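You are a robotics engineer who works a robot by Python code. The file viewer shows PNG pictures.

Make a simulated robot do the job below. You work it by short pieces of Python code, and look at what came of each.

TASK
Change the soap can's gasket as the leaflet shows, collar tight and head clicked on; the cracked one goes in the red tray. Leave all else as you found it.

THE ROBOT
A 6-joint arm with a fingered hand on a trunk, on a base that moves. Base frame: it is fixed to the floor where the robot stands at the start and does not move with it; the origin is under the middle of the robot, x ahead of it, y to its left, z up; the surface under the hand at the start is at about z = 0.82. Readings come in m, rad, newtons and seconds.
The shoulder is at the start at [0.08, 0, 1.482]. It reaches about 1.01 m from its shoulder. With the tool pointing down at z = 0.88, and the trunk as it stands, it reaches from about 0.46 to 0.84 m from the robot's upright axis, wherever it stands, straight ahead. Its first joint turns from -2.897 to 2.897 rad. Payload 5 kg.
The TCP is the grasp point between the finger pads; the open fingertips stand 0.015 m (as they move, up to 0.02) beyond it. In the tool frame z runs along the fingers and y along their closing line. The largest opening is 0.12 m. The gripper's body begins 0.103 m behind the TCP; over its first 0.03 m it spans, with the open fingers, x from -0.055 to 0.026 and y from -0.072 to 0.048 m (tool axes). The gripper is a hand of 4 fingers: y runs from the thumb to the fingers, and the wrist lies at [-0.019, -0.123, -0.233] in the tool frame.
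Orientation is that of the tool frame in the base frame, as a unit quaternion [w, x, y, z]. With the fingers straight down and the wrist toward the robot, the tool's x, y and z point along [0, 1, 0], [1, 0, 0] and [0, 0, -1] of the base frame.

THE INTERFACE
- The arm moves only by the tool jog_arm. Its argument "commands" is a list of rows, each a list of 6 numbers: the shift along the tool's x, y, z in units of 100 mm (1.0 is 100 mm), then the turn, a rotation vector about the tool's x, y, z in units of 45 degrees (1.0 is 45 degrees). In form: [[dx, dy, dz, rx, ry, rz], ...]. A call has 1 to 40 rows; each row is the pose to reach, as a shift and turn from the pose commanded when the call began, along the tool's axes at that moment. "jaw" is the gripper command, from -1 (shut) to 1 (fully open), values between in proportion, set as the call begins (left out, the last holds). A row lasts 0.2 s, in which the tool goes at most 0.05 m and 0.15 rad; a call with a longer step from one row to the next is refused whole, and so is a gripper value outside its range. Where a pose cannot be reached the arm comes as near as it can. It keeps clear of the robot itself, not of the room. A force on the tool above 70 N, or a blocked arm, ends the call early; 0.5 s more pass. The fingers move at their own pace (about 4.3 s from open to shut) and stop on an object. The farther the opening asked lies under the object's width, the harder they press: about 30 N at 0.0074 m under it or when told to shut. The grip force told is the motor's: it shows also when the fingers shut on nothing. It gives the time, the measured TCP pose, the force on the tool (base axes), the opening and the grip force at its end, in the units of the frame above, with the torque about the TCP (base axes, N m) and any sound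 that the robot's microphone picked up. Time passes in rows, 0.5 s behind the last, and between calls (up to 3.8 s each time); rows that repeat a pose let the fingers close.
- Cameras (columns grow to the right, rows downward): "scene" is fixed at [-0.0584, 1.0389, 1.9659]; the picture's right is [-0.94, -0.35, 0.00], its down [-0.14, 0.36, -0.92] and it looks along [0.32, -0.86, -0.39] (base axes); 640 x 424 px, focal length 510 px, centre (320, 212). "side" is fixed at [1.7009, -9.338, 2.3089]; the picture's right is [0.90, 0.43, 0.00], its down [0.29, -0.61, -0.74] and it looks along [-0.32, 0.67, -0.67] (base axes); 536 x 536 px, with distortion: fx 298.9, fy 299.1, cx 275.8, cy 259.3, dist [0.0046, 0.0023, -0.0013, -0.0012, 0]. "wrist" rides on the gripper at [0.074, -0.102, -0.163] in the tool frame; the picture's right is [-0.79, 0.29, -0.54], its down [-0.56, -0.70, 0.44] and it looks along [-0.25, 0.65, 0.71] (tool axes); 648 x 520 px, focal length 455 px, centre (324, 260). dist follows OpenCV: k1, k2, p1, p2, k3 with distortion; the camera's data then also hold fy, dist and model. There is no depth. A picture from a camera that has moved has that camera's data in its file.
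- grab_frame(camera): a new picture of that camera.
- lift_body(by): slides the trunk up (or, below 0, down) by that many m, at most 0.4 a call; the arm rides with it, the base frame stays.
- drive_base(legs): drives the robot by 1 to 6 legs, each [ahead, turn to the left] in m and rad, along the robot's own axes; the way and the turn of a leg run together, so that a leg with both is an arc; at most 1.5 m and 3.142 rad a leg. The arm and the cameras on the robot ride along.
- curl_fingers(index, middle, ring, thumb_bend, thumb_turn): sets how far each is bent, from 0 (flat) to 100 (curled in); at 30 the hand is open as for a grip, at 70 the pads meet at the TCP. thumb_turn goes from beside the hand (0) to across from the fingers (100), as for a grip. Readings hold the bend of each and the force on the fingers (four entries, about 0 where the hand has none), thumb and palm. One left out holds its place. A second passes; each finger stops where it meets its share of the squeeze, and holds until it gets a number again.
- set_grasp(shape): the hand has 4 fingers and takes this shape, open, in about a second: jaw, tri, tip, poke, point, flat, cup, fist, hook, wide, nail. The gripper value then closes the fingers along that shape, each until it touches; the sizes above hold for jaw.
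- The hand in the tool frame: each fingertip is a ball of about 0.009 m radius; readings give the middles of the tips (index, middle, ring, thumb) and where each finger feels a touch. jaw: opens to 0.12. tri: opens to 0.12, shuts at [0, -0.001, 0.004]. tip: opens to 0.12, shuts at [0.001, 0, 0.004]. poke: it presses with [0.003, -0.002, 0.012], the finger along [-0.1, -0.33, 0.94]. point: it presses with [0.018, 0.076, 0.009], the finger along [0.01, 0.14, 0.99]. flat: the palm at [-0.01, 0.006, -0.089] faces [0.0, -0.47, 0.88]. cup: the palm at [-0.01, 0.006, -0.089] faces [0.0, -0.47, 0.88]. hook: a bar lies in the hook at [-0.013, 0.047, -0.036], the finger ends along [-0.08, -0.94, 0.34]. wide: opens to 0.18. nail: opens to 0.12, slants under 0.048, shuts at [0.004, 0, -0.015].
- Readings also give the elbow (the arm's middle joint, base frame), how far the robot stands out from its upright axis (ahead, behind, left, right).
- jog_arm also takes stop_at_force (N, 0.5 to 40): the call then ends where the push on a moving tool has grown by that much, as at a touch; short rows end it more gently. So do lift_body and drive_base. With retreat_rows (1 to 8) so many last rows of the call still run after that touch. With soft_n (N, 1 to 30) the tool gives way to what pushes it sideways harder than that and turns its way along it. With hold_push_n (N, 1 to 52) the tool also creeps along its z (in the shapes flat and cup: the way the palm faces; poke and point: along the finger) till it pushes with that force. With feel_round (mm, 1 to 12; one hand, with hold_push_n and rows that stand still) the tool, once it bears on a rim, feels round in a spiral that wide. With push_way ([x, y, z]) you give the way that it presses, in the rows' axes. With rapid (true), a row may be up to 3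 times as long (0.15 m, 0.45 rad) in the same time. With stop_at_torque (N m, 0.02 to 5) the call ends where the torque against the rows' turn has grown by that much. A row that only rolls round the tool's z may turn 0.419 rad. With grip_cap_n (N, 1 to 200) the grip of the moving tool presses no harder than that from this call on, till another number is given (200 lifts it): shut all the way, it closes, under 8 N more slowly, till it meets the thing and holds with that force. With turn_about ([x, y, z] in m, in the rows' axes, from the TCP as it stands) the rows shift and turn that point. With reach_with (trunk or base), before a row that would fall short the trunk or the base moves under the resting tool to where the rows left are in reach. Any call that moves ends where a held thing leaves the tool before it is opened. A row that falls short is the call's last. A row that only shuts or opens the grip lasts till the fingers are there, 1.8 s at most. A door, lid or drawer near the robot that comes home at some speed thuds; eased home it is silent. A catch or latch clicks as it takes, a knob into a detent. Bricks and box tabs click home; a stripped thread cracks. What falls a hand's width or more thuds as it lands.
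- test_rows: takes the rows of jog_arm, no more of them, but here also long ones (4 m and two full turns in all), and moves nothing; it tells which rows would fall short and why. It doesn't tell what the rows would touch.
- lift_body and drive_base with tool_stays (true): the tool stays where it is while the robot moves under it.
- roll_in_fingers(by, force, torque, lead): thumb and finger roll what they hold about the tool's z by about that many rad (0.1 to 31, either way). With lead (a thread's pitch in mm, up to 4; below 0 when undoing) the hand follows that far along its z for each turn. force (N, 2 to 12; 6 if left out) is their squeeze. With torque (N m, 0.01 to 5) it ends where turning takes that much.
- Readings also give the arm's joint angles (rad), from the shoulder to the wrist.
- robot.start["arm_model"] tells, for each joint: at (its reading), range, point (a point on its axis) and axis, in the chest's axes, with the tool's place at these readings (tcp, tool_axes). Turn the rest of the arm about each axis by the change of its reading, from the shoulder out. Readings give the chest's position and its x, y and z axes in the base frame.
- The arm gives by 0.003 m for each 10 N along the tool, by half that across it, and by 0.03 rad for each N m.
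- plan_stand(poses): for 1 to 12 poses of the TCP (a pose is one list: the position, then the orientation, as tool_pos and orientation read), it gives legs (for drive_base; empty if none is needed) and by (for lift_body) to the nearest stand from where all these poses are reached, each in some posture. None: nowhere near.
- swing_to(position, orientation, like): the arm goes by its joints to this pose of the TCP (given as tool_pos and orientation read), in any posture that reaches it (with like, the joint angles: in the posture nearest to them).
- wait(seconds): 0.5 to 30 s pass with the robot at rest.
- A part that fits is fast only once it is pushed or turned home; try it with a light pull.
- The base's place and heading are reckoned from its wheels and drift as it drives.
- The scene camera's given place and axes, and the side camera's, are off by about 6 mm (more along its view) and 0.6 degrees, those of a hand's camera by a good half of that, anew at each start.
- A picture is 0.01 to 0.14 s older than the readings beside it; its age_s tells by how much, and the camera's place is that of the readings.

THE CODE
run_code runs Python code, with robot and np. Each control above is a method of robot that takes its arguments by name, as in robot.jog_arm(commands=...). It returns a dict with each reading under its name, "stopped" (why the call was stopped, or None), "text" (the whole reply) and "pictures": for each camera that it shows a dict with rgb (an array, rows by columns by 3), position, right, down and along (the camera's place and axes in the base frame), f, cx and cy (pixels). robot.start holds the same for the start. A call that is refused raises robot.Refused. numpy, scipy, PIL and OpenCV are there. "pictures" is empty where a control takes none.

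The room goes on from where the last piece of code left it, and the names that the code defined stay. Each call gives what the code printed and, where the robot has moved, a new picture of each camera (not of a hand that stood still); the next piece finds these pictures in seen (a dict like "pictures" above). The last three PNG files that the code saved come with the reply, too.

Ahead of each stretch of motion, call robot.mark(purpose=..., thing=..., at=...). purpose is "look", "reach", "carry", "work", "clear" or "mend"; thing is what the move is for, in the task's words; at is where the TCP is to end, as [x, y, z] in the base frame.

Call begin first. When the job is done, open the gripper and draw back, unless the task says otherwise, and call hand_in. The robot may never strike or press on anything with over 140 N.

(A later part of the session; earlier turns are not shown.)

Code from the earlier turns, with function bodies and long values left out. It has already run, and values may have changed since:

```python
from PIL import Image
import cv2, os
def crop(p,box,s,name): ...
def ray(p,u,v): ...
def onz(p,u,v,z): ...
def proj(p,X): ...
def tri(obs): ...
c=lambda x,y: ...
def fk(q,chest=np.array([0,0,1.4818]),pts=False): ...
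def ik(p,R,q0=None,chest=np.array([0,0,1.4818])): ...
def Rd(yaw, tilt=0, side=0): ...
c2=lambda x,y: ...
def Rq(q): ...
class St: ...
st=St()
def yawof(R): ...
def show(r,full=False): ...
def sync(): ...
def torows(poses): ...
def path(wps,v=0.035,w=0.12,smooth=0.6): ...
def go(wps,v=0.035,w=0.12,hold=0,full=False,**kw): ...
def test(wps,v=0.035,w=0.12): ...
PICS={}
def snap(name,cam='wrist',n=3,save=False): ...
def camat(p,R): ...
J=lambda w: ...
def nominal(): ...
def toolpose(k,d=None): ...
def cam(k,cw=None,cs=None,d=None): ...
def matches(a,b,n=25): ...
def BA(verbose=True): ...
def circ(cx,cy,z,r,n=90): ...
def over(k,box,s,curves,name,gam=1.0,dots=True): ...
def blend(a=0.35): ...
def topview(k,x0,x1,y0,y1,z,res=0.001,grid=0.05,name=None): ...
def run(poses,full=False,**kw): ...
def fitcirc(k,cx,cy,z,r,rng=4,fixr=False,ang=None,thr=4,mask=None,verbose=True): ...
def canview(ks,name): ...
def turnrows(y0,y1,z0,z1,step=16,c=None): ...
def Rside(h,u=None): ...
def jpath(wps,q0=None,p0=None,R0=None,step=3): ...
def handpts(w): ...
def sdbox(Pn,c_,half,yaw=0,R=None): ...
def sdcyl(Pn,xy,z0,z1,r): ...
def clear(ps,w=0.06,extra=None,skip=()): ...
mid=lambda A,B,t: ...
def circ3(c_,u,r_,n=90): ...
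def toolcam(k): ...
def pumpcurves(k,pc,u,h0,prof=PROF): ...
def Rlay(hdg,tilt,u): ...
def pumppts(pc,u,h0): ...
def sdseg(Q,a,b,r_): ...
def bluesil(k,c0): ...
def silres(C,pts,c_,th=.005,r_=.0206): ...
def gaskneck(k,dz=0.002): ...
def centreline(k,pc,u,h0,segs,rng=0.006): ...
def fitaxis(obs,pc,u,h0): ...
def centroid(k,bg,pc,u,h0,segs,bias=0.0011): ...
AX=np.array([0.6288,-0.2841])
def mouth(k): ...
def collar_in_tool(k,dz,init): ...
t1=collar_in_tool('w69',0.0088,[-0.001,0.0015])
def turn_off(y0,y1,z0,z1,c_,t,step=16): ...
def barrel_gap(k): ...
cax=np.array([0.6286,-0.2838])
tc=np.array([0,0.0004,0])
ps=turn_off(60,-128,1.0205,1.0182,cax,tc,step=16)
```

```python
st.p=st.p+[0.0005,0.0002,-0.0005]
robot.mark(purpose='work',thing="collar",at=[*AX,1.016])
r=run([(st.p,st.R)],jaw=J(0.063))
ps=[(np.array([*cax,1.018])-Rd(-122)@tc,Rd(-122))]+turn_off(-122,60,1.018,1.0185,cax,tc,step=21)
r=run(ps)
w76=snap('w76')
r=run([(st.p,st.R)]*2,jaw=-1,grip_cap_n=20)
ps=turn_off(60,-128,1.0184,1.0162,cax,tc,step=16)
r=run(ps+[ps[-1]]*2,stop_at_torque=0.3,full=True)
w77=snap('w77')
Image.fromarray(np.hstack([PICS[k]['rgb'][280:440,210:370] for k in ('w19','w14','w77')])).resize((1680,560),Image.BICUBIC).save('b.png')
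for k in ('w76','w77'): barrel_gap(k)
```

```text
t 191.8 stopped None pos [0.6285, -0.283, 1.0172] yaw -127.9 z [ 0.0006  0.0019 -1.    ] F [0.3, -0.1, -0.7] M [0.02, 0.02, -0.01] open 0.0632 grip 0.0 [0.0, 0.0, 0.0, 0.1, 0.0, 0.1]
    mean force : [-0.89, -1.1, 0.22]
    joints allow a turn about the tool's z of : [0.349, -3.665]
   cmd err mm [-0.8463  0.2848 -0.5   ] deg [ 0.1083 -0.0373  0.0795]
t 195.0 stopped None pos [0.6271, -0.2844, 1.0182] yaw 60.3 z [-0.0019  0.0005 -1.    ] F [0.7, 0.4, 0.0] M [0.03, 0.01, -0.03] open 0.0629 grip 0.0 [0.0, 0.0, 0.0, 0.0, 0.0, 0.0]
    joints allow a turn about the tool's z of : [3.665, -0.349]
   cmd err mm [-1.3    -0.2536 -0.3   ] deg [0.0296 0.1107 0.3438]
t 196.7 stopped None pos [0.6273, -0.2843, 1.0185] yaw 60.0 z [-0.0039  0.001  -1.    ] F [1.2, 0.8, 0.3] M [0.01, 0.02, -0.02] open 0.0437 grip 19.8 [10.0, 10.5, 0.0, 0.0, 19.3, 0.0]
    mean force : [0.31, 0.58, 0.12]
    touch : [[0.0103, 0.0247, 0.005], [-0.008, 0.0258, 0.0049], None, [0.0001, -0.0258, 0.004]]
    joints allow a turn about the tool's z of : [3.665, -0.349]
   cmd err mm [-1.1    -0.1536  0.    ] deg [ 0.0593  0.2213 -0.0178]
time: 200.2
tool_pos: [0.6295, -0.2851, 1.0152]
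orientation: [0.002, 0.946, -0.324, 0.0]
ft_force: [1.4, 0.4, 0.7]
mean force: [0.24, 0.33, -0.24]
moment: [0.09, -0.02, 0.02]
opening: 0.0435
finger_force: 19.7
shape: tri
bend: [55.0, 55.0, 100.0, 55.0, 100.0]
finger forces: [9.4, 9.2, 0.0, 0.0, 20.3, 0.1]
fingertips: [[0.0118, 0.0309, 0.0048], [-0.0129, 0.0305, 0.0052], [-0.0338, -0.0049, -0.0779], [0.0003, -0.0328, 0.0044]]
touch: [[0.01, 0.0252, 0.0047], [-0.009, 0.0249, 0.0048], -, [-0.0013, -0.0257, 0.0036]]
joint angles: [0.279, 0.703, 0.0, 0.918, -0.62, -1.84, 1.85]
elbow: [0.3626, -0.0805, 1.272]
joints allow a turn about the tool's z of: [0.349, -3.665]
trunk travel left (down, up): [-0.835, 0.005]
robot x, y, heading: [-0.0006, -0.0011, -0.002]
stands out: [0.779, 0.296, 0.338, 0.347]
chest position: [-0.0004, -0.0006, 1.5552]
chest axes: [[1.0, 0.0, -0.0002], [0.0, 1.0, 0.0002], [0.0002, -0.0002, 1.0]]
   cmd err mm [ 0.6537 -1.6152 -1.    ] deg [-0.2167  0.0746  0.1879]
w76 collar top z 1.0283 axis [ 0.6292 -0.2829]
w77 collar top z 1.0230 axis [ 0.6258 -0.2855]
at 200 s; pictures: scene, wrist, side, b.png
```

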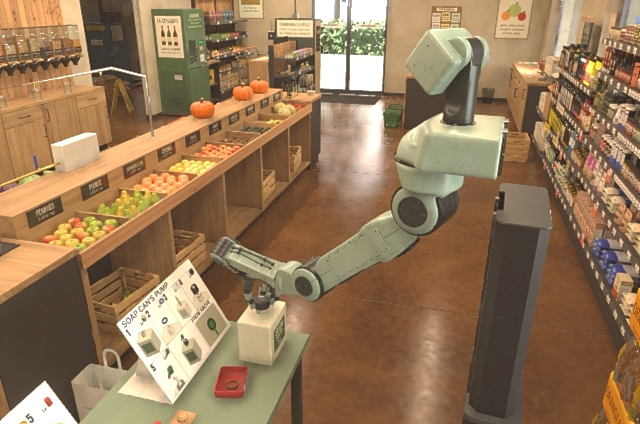

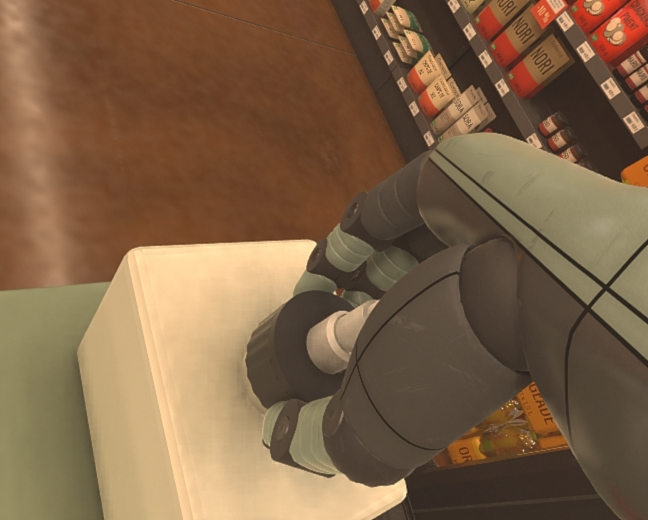

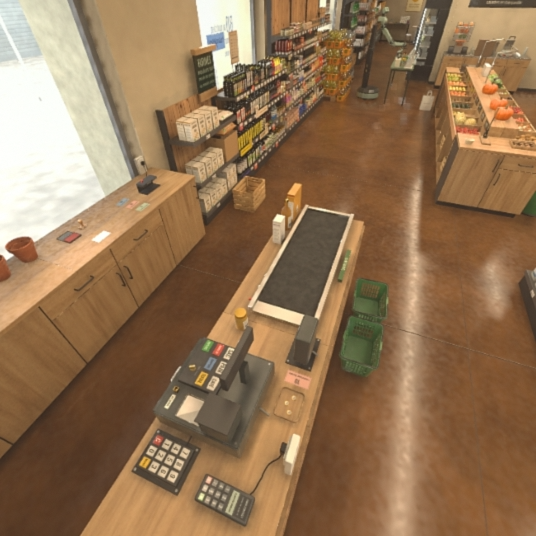

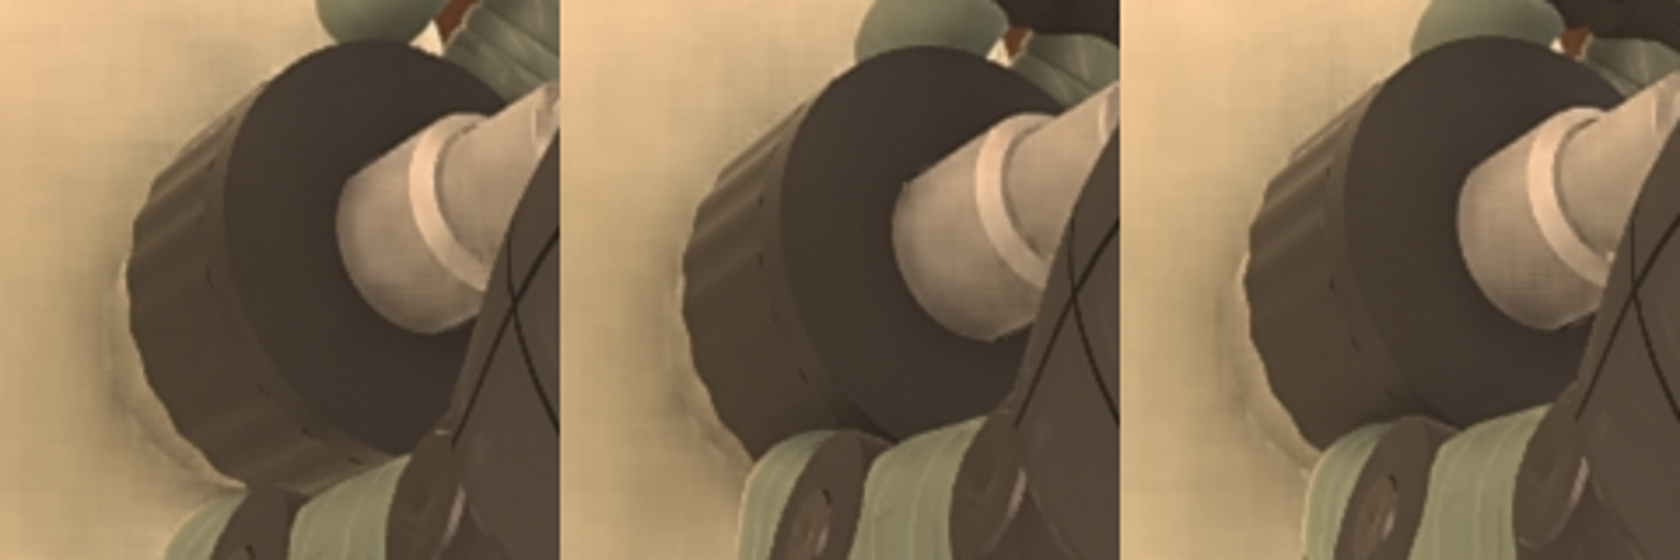

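```python
robot.mark(purpose='work',thing="collar",at=[*AX,1.015])
r=run([(st.p,st.R)],jaw=J(0.063))
ps=[(np.array([*cax,1.0162])-Rd(-122)@tc,Rd(-122))]+turn_off(-122,60,1.0162,1.0172,cax,tc,step=21)
r=run(ps)
w78=snap('w78')
r=run([(st.p,st.R)]*2,jaw=-1,grip_cap_n=30)
def tpose(y): return (np.array([*cax,1.0171-0.004*(60-y)/360])-Rd(y)@tc,Rd(y))
ys=[55,45,33,21,9,-2,-12,-20,-27]+list(np.arange(-32,-129,-4.))
r=run([tpose(y) for y in ys],stop_at_torque=0.3,full=True)
w79=snap('w79')
Image.fromarray(np.hstack([PICS[k]['rgb'][280:440,210:370] for k in ('w78','w14','w79')])).resize((1680,560),Image.BICUBIC).save('b.png')
canview(['w12','w79'],'a.png')
print(yawof(st.R))
for k in ('w78','w79'): barrel_gap(k)
```

```text
t 201.8 stopped None pos [0.629, -0.2832, 1.0174] yaw -127.7 z [-0.0051 -0.0025 -1.    ] F [0.3, -0.4, -0.4] M [-0.03, 0.02, 0.02] open 0.0626 grip 0.0 [0.0, 0.1, 0.0, 0.0, 0.0, 0.0]
    mean force : [0.11, 0.02, -0.4]
    joints allow a turn about the tool's z of : [0.349, -3.665]
   cmd err mm [0.1537 0.2848 1.2   ] deg [-0.1421  0.2914  0.2963]
t 204.9 stopped None pos [0.6286, -0.2842, 1.0166] yaw 60.1 z [ 0.0024  0.0014 -1.    ] F [-0.2, -0.7, 0.7] M [0.0, -0.02, -0.03] open 0.0627 grip 0.0 [0.1, 0.0, 0.0, 0.0, 0.0, 0.0]
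    joints allow a turn about the tool's z of : [3.665, -0.349]
   cmd err mm [ 0.2    -0.0536 -0.6   ] deg [ 0.081  -0.1404  0.0929]
t 206.6 stopped None pos [0.6284, -0.284, 1.017] yaw 59.9 z [ 0.  0. -1.] F [-0.3, -0.2, 0.0] M [0.03, 0.03, 0.02] open 0.0419 grip 29.9 [14.3, 13.4, 0.0, 0.0, 28.5, 0.1]
    mean force : [-0.05, 0.32, 0.01]
    touch : [[0.0104, 0.0246, 0.0044], [-0.0109, 0.0245, 0.0041], None, [0.0006, -0.0264, 0.004]]
    joints allow a turn about the tool's z of : [3.665, -0.349]
   cmd err mm [-0.      0.1464 -0.2   ] deg [ 0.      0.     -0.1285]
time: 214.0
tool_pos: [0.6306, -0.2843, 1.0146]
orientation: [0.003, 0.947, -0.321, 0.001]
ft_force: [4.4, -1.6, 1.4]
moment: [0.0, 0.0, 0.31]
opening: 0.0405
finger_force: 29.4
shape: tri
bend: [56.0, 55.0, 100.0, 58.0, 100.0]
finger forces: [14.0, 13.5, 0.1, 0.1, 28.8, 0.0]
fingertips: [[0.0133, 0.0292, 0.0046], [-0.0114, 0.0318, 0.0044], [-0.0333, -0.0047, -0.0791], [-0.0037, -0.0332, 0.0029]]
touch: [[0.0108, 0.0234, 0.0048], [-0.0089, 0.0258, 0.0055], -, [-0.0048, -0.0271, 0.0037]]
joint angles: [0.278, 0.702, 0.0, 0.916, -0.625, -1.831, 1.85]
elbow: [0.3634, -0.0816, 1.2683]
joints allow a turn about the tool's z of: [0.349, -3.665]
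trunk travel left (down, up): [-0.835, 0.005]
robot x, y, heading: [-0.0006, -0.0011, -0.002]
stands out: [0.78, 0.296, 0.338, 0.348]
chest position: [0.001, 0.0004, 1.5568]
chest axes: [[1.0, 0.0, -0.0006], [0.0, 1.0, 0.0003], [0.0006, -0.0003, 1.0]]
   cmd err mm [ 1.7537 -0.8152 -0.4111] deg [-0.3624  0.0036  0.5503]
-128.0
w78 collar top z 1.0263 axis [ 0.6299 -0.2833]
w79 collar top z 1.0262 axis [ 0.6299 -0.2835]
at 214 s; pictures: scene, wrist, side, b.png, a.png
```

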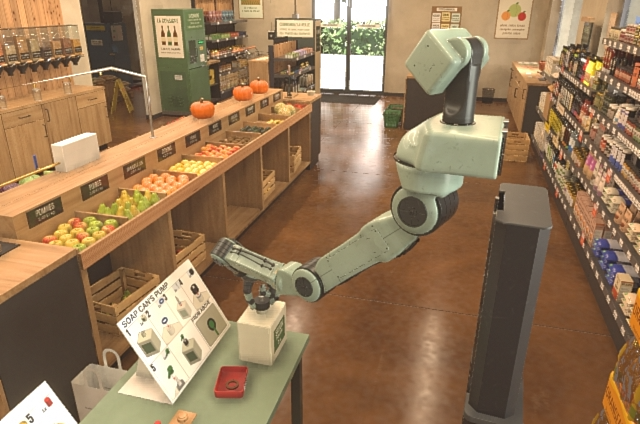

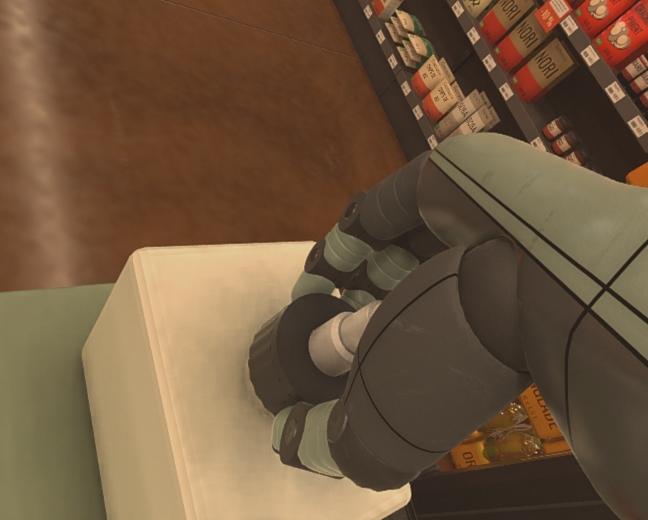

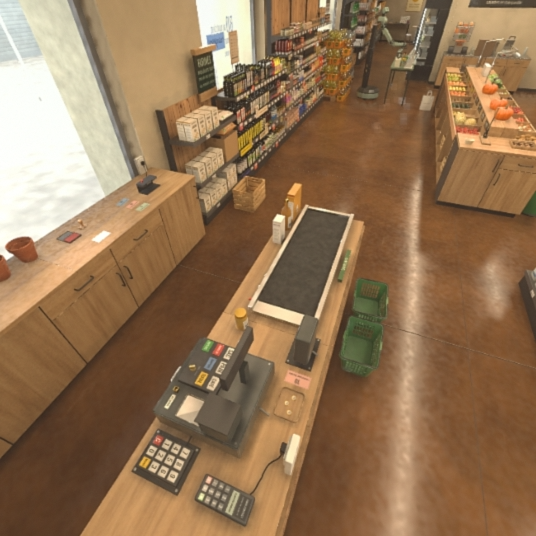

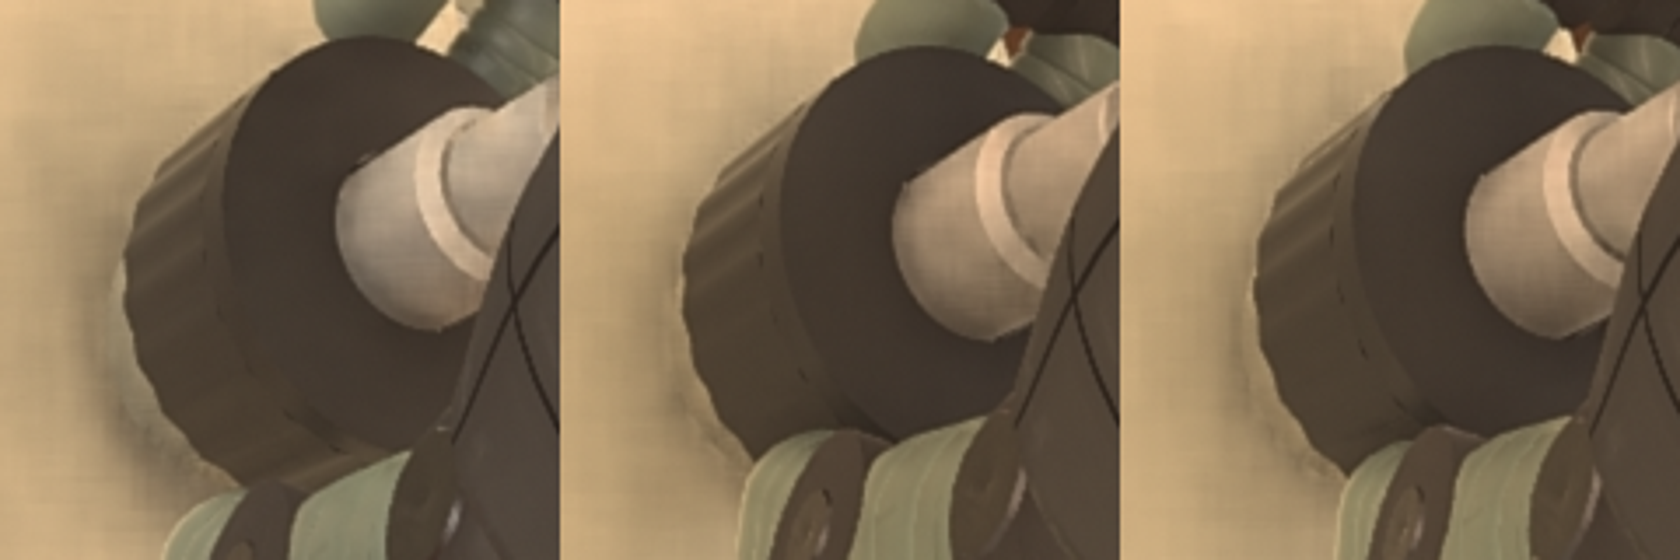

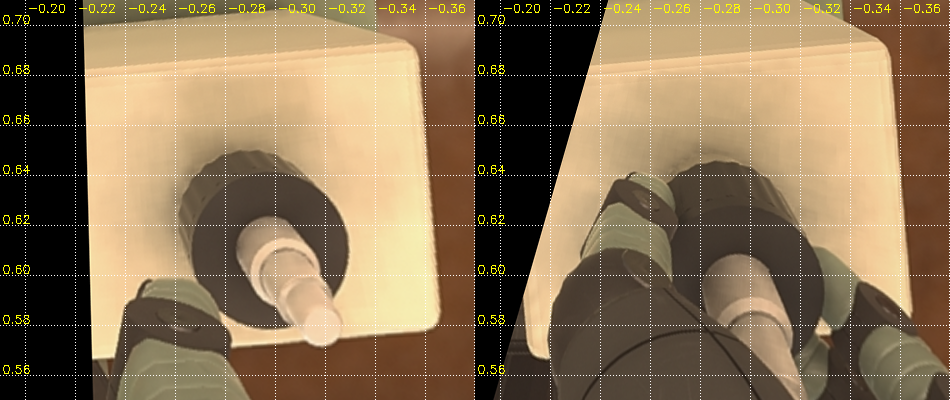

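```python
def ribs(k,z=1.012):
    C=cam(k);pp,R=toolpose(k);a,_=fitcirc(k,*AX,1.0252,.0267,rng=4,fixr=True,thr=2,verbose=False)
    az=np.radians(np.arange(-40,60,0.1));zs=np.linspace(1.026,0.996,120)
    Gd=np.stack([a[0]+0.0267*np.cos(az)[None]+0*zs[:,None],a[1]+0.0267*np.sin(az)[None]+0*zs[:,None],zs[:,None]+0*az[None]],-1)
    uv=proj(C,Gd).astype(np.float32)-.5;im=cv2.remap(PICS[k]['rgb'],uv[...,0],uv[...,1],cv2.INTER_CUBIC).astype(float)
    im=np.clip((im-30)*3.5,0,255).astype(np.uint8);im[:6,::100]=255;return im
r=run([tpose(y) for y in (-130,-132,-134,-134,-134)],stop_at_torque=0.3,full=True)
w80=snap('w80')
Image.fromarray(np.vstack([ribs(k) for k in ('w14','w79','w80')])).resize((1500,720)).save('b.png')
canview(['w79','w80'],'a.png')
```

```text
time: 215.5
tool_pos: [0.6299, -0.2851, 1.0143]
orientation: [0.001, 0.93, -0.368, -0.002]
ft_force: [1.5, -3.9, -0.1]
mean force: [2.02, -3.33, 0.42]
moment: [-0.07, -0.02, 0.59]
opening: 0.0403
finger_force: 30.1
shape: tri
bend: [56.0, 55.0, 100.0, 58.0, 100.0]
finger forces: [17.2, 14.8, 0.1, 0.0, 27.3, 0.0]
fingertips: [[0.0123, 0.0302, 0.0045], [-0.0109, 0.0303, 0.0051], [-0.0333, -0.0047, -0.0791], [-0.003, -0.0332, 0.0034]]
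touch: [[0.0107, 0.0243, 0.0045], [-0.0082, 0.0261, 0.0037], -, [-0.0033, -0.0271, 0.0032]]
joint angles: [0.284, 0.749, 0.0, 0.827, -0.595, -1.852, 1.95]
elbow: [0.3746, -0.0868, 1.2851]
joints allow a turn about the tool's z of: [0.349, -3.665]
trunk travel left (down, up): [-0.835, 0.005]
robot x, y, heading: [-0.0006, -0.0011, -0.002]
stands out: [0.783, 0.296, 0.338, 0.346]
chest position: [0.0, -0.0003, 1.5563]
chest axes: [[1.0, -0.0001, -0.0002], [0.0001, 1.0, 0.0005], [0.0002, -0.0005, 1.0]]
   cmd err mm [ 1.0221 -1.5877 -0.6444] deg [-0.0204  0.2554  0.8227]
at 216 s; pictures: scene, wrist, side, b.png, a.png
```

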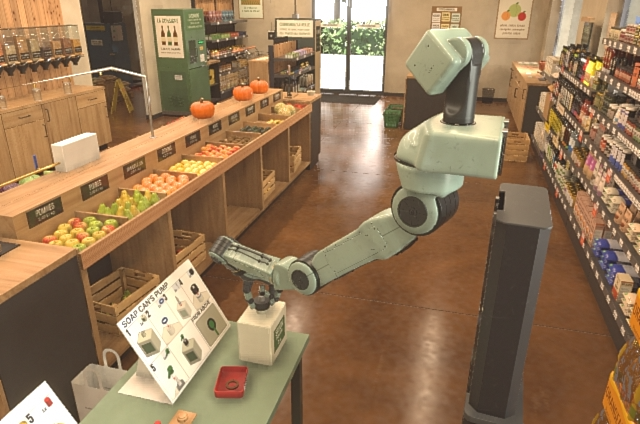

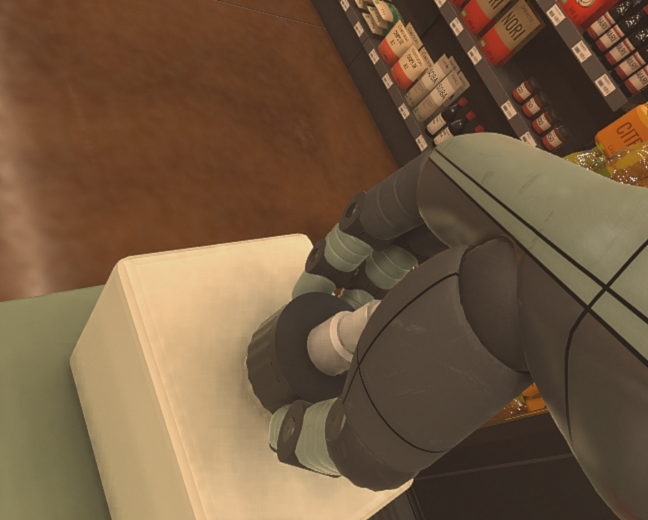

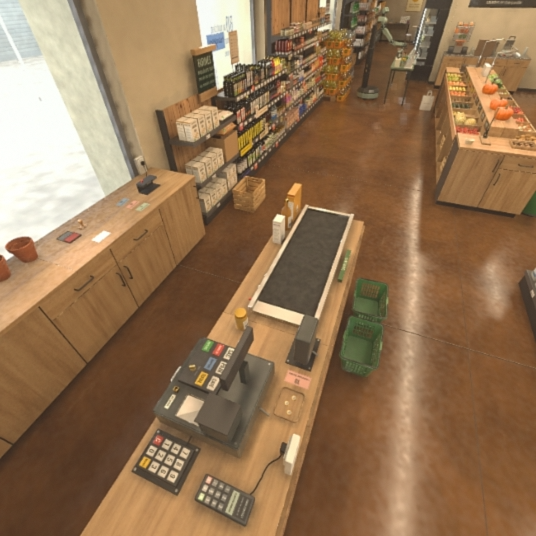

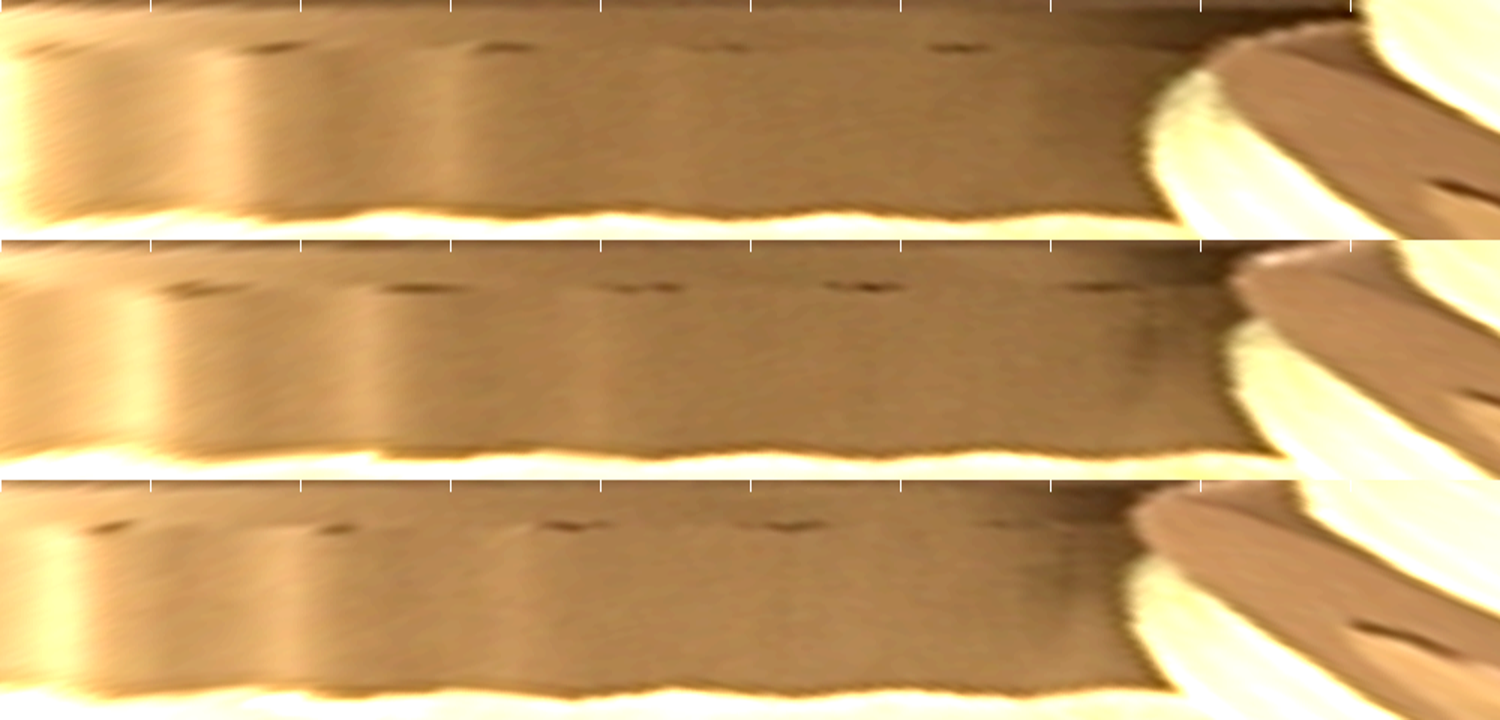

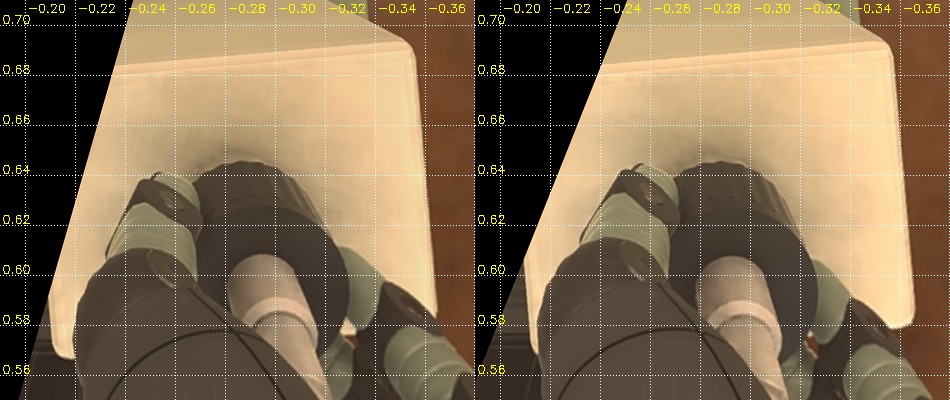

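```python
def ribs_tool(k,ztop):
    C=cam(k);pp,R=toolpose(k);a,_=fitcirc(k,*pp[:2],ztop,.0267,rng=5,fixr=True,thr=2,verbose=False)
    a,_=fitcirc(k,*a[:2],ztop,.0267,rng=2,fixr=True,thr=2,verbose=False)
    az=np.radians(yawof(R)+128+np.arange(-40,45,0.1));zs=np.linspace(ztop+.001,ztop-.029,50)
    Gd=np.stack([a[0]+0.0267*np.cos(az)[None]+0*zs[:,None],a[1]+0.0267*np.sin(az)[None]+0*zs[:,None],zs[:,None]+0*az[None]],-1)
    uv=proj(C,Gd).astype(np.float32)-.5;im=cv2.remap(PICS[k]['rgb'],uv[...,0],uv[...,1],cv2.INTER_CUBIC).astype(float)
    im=np.ascontiguousarray(np.clip((im-30)*3.5,0,255).astype(np.uint8));im[:4,::50]=255;cv2.putText(im,k+' %.1f'%yawof(R),(700,30),0,0.5,(255,0,0));return im
L=[('w14',1.0252),('w15',1.0255),('w16',1.0273),('w18',1.0273),('w19',1.0273),('w20',1.0293),('w21',1.0293),('w22',1.0314),('w23',1.0314),('w24',1.0358),('w71',1.0325),('w72',1.031),('w74',1.031),('w75',1.029),('w76',1.029),('w77',1.027),('w78',1.027),('w79',1.0252),('w80',1.0252)]
Image.fromarray(np.vstack([ribs_tool(*a) for a in L])).resize((1275,1330)).save('b.png')
```

```text
at 216 s; pictures: b.png
```

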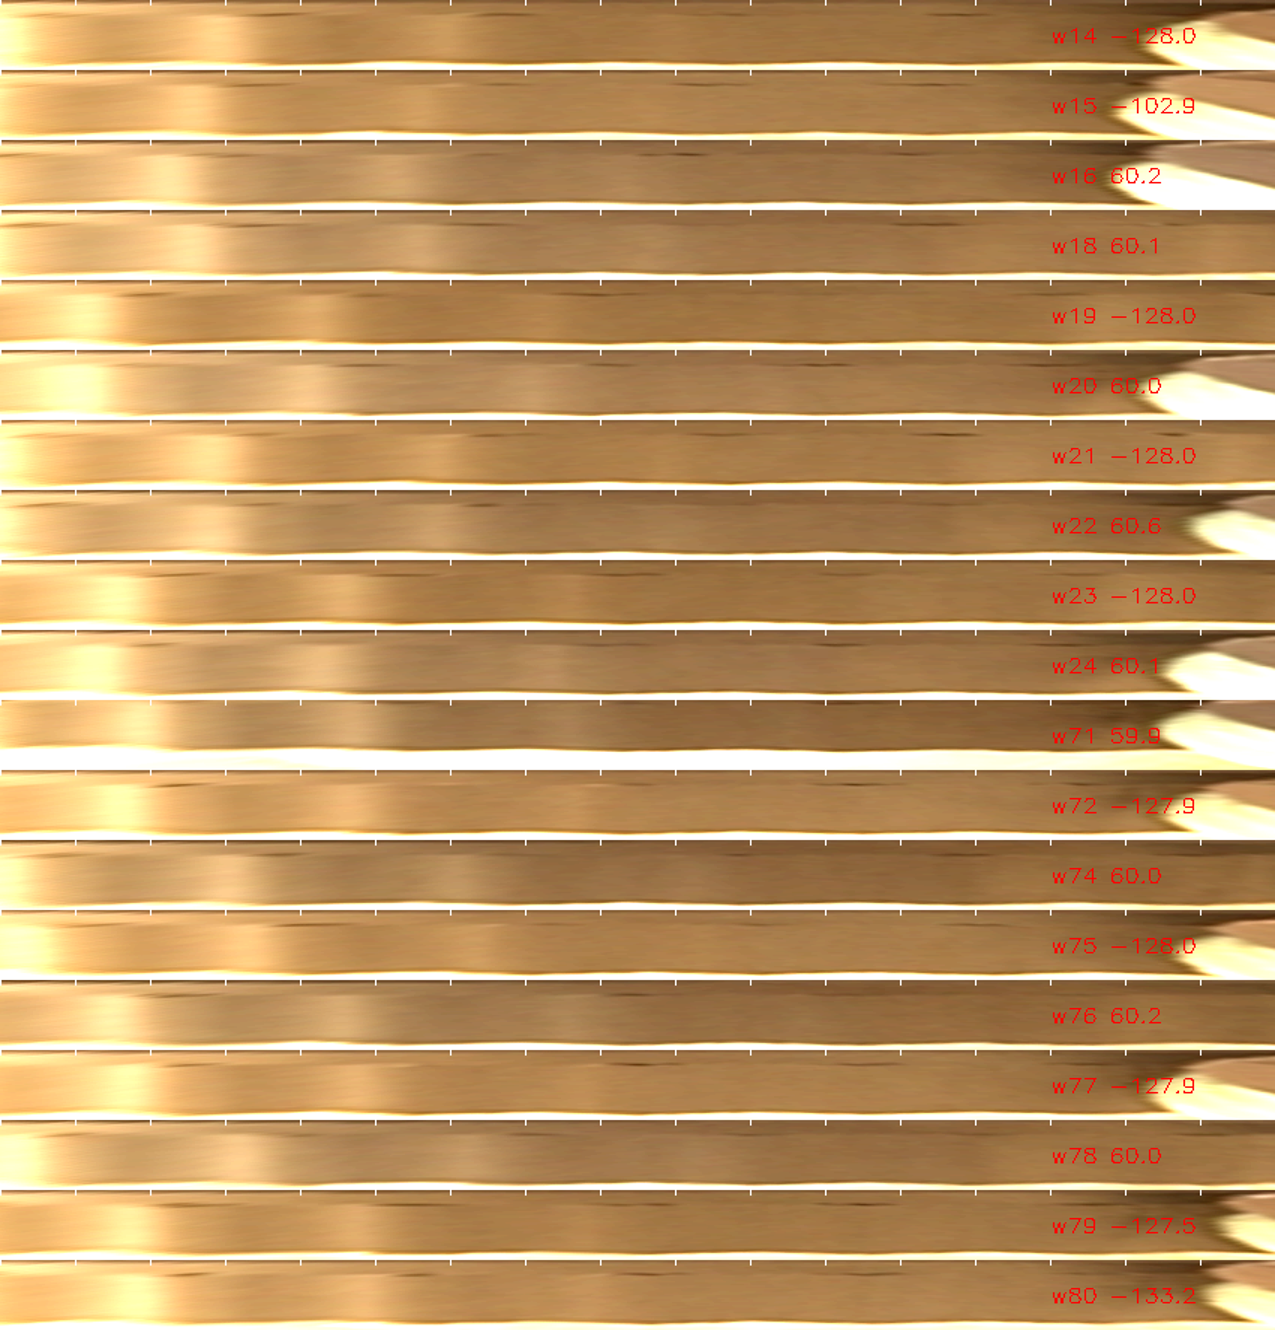

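```python
r=run([tpose(y) for y in (-135.5,-137,-138.3,-138.3,-138.3)],stop_at_torque=0.25,full=True)
w81=snap('w81')
Image.fromarray(np.vstack([ribs(k) for k in ('w14','w80','w81')])).resize((1500,720)).save('b.png')
canview(['w80','w81'],'a.png')
```

```text
time: 217.1
tool_pos: [0.6294, -0.285, 1.0143]
orientation: [0.001, 0.917, -0.398, 0.002]
ft_force: [0.7, -2.3, 0.1]
mean force: [1.47, -2.75, 0.94]
moment: [-0.04, 0.02, 0.77]
opening: 0.0402
finger_force: 30.1
shape: tri
bend: [56.0, 55.0, 100.0, 58.0, 100.0]
finger forces: [17.2, 13.0, 0.1, 0.0, 26.5, 0.0]
fingertips: [[0.0125, 0.0293, 0.005], [-0.0107, 0.0306, 0.0043], [-0.0333, -0.0047, -0.0791], [-0.0021, -0.033, 0.0039]]
touch: [[0.0102, 0.0245, 0.0051], [-0.0092, 0.0268, 0.0045], -, [-0.0022, -0.0274, 0.0027]]
joint angles: [0.288, 0.775, 0.0, 0.78, -0.576, -1.862, 2.021]
elbow: [0.3801, -0.0879, 1.2932]
joints allow a turn about the tool's z of: [0.175, -3.84]
trunk travel left (down, up): [-0.835, 0.005]
robot x, y, heading: [-0.0006, -0.0011, -0.002]
stands out: [0.783, 0.296, 0.338, 0.345]
chest position: [-0.0002, -0.0001, 1.5563]
chest axes: [[1.0, 0.0, -0.0001], [0.0, 1.0, 0.0004], [0.0001, -0.0004, 1.0]]
   cmd err mm [ 0.5013 -1.4661 -0.5967] deg [-0.1984 -0.1623  1.376 ]
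at 217 s; pictures: scene, wrist, side, b.png, a.png
```

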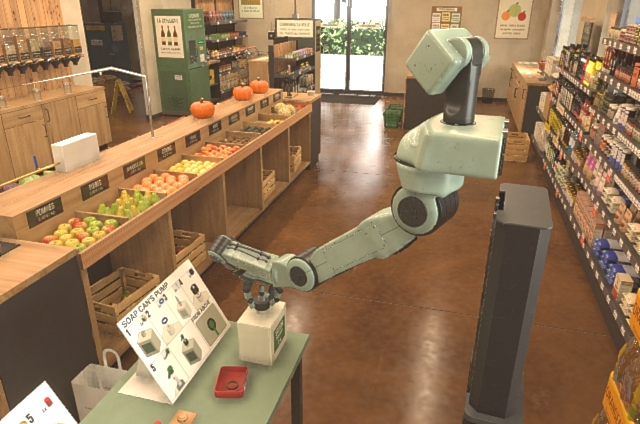

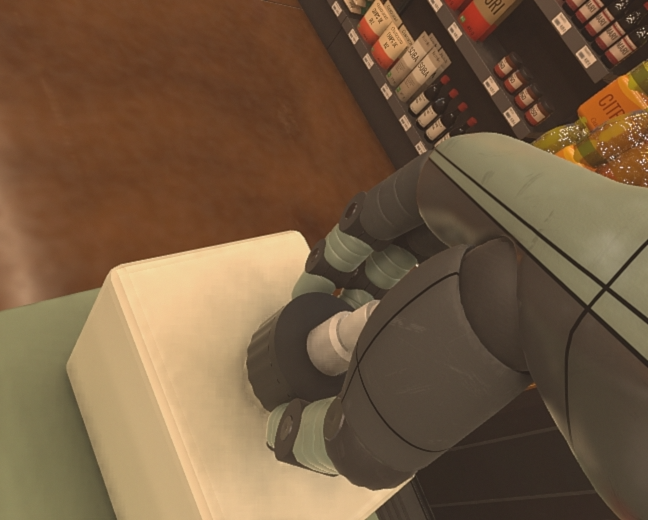

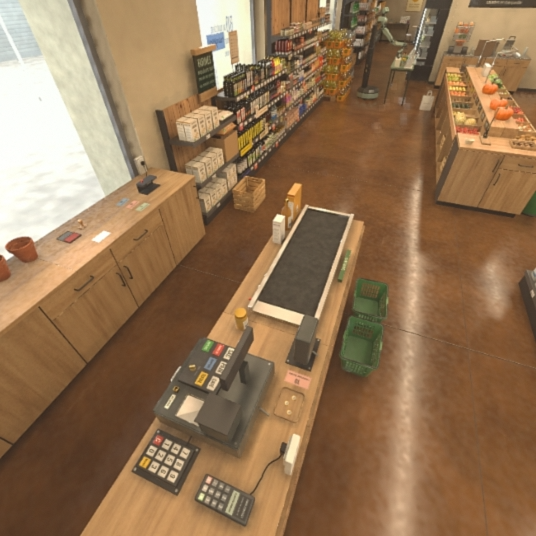

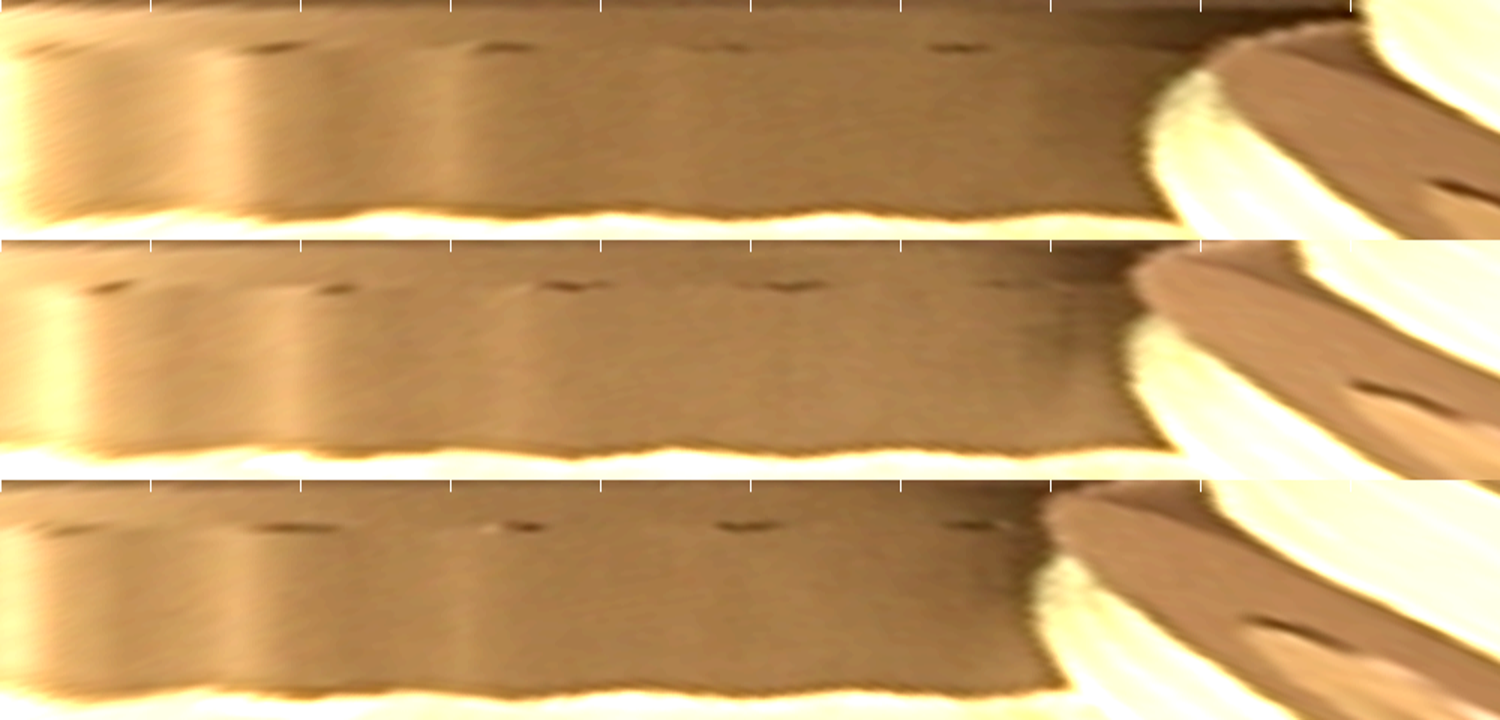

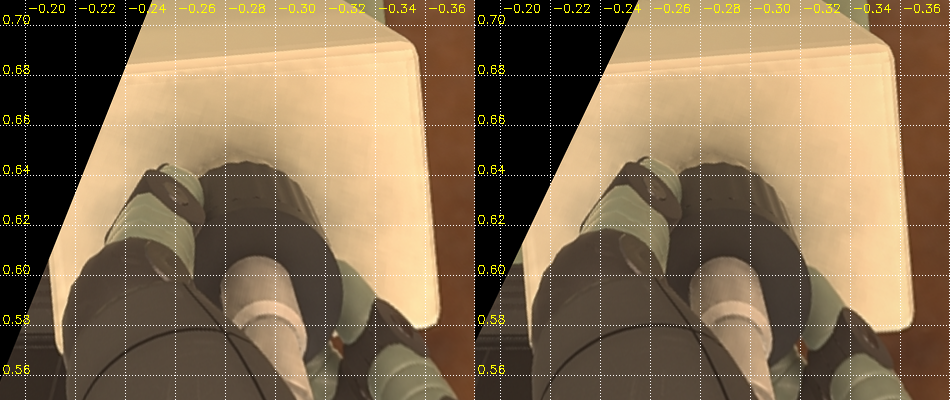

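```python
robot.mark(purpose='clear',thing="collar",at=[*AX,1.112])
r=run([(st.p,st.R)],jaw=J(0.066)); blend()
w82=snap('w82')
ps=path([([*AX,1.04],Rd(-130)),([*AX,1.112],Rd(-100))],v=0.028,w=0.13)
print(robot.test_rows(commands=torows(ps))['text'])
r=run(ps); blend()
w83=snap('w83'); s83=snap('s83','scene',5)
Image.fromarray(np.vstack([ribs(k) for k in ('w13','w81','w82')])).resize((1500,720)).save('b.png')
for k in ('w13','w82'): barrel_gap(k)
for k in ('w12','w83'):
    fitcirc(k,*AX,1.0252,.0267); fitcirc(k,*AX,1.0425,.011,ang=[(90,270)],fixr=True,rng=2.5); fitcirc(k,*AX,1.075,.0055,ang=[(300,40)],fixr=True,rng=2.5)
Image.fromarray(np.hstack([PICS[k]['rgb'][340:465,170:305] for k in ('w12','w83')])).resize((1620,750),Image.BICUBIC).save('a.png')
HP,HR=toolpose('w10');print(HP,yawof(HR))
wp=[([0.615,-0.17,1.12],Rd(-70)),([0.55,0.10,1.02],Rd(5)),([*HP[:2],0.92],Rd(20)),([*HP[:2],0.885],Rd(20))]
ps=path(wp,w=0.13);clear(ps,0.066,skip=('collar','lpump'));test(wp,w=0.13)
```

```text
t 218.8 stopped None pos [0.6276, -0.2835, 1.0148] yaw -138.2 z [ 0.0063 -0.0006 -1.    ] F [-0.6, -0.4, -0.2] M [0.01, -0.02, 0.02] open 0.066 grip 0.0 [0.0, 0.0, 0.1, 0.0, 0.1, 0.0]
    mean force : [0.25, -0.92, 0.34]
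    joints allow a turn about the tool's z of : [0.175, -3.84]
   cmd err mm [-1.2987  0.0339 -0.0967] deg [-0.0361 -0.3606  0.1423]
every row is in reach
fingertips at the last pose, as now bent (base frame): [[0.633, -0.328, 1.107], [0.611, -0.324, 1.107], [0.598, -0.271, 1.178], [0.637, -0.242, 1.108]]
t 220.7 stopped None pos [0.6281, -0.2855, 1.1123] yaw -100.0 z [-0.004   0.0003 -1.    ] F [0.2, 0.1, 0.2] M [0.0, 0.01, 0.02] open 0.066 grip 0.0 [0.0, 0.1, 0.0, 0.0, 0.1, 0.0]
    joints allow a turn about the tool's z of : [0.349, -3.491]
   cmd err mm [-0.7 -1.4  0.3] deg [0.02   0.2284 0.0158]
w13 collar top z 1.0256 axis [ 0.6291 -0.2843]
w82 collar top z 1.0221 axis [ 0.6281 -0.2841]
w12 c [ 0.6287 -0.2846] r 0.0266 inl 99 104 px [240.2 398.5]
w12 c [ 0.6287 -0.2845] r 0.0110 inl 55 57 px [253.  391.6]
w12 c [ 0.6287 -0.2843] r 0.0055 inl 28 29 px [280.7 376.4]
w83 c [ 0.6281 -0.2847] r 0.0267 inl 96 103 px [236.8 401.2]
w83 c [ 0.6288 -0.2848] r 0.0110 inl 55 57 px [248.4 393.7]
w83 c [ 0.6289 -0.285 ] r 0.0055 inl 22 30 px [275.6 377.9]
[0.5304 0.1611 0.846 ] 19.858648168649395
20 rows; ik err 0.0000 dq 0.09 {'table': (0.05, 19, 0), 'pump': (0.024, 1, 0), 'head': (0.031, 19, 24), 'lid': (0.056, 19, 0)}
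every row is in reach
fingertips at the last pose, as now bent (base frame): [[0.567, 0.186, 0.879], [0.574, 0.165, 0.879], [0.535, 0.127, 0.95], [0.491, 0.146, 0.881]]
at 221 s; pictures: scene, wrist, side, b.png, a.png
```

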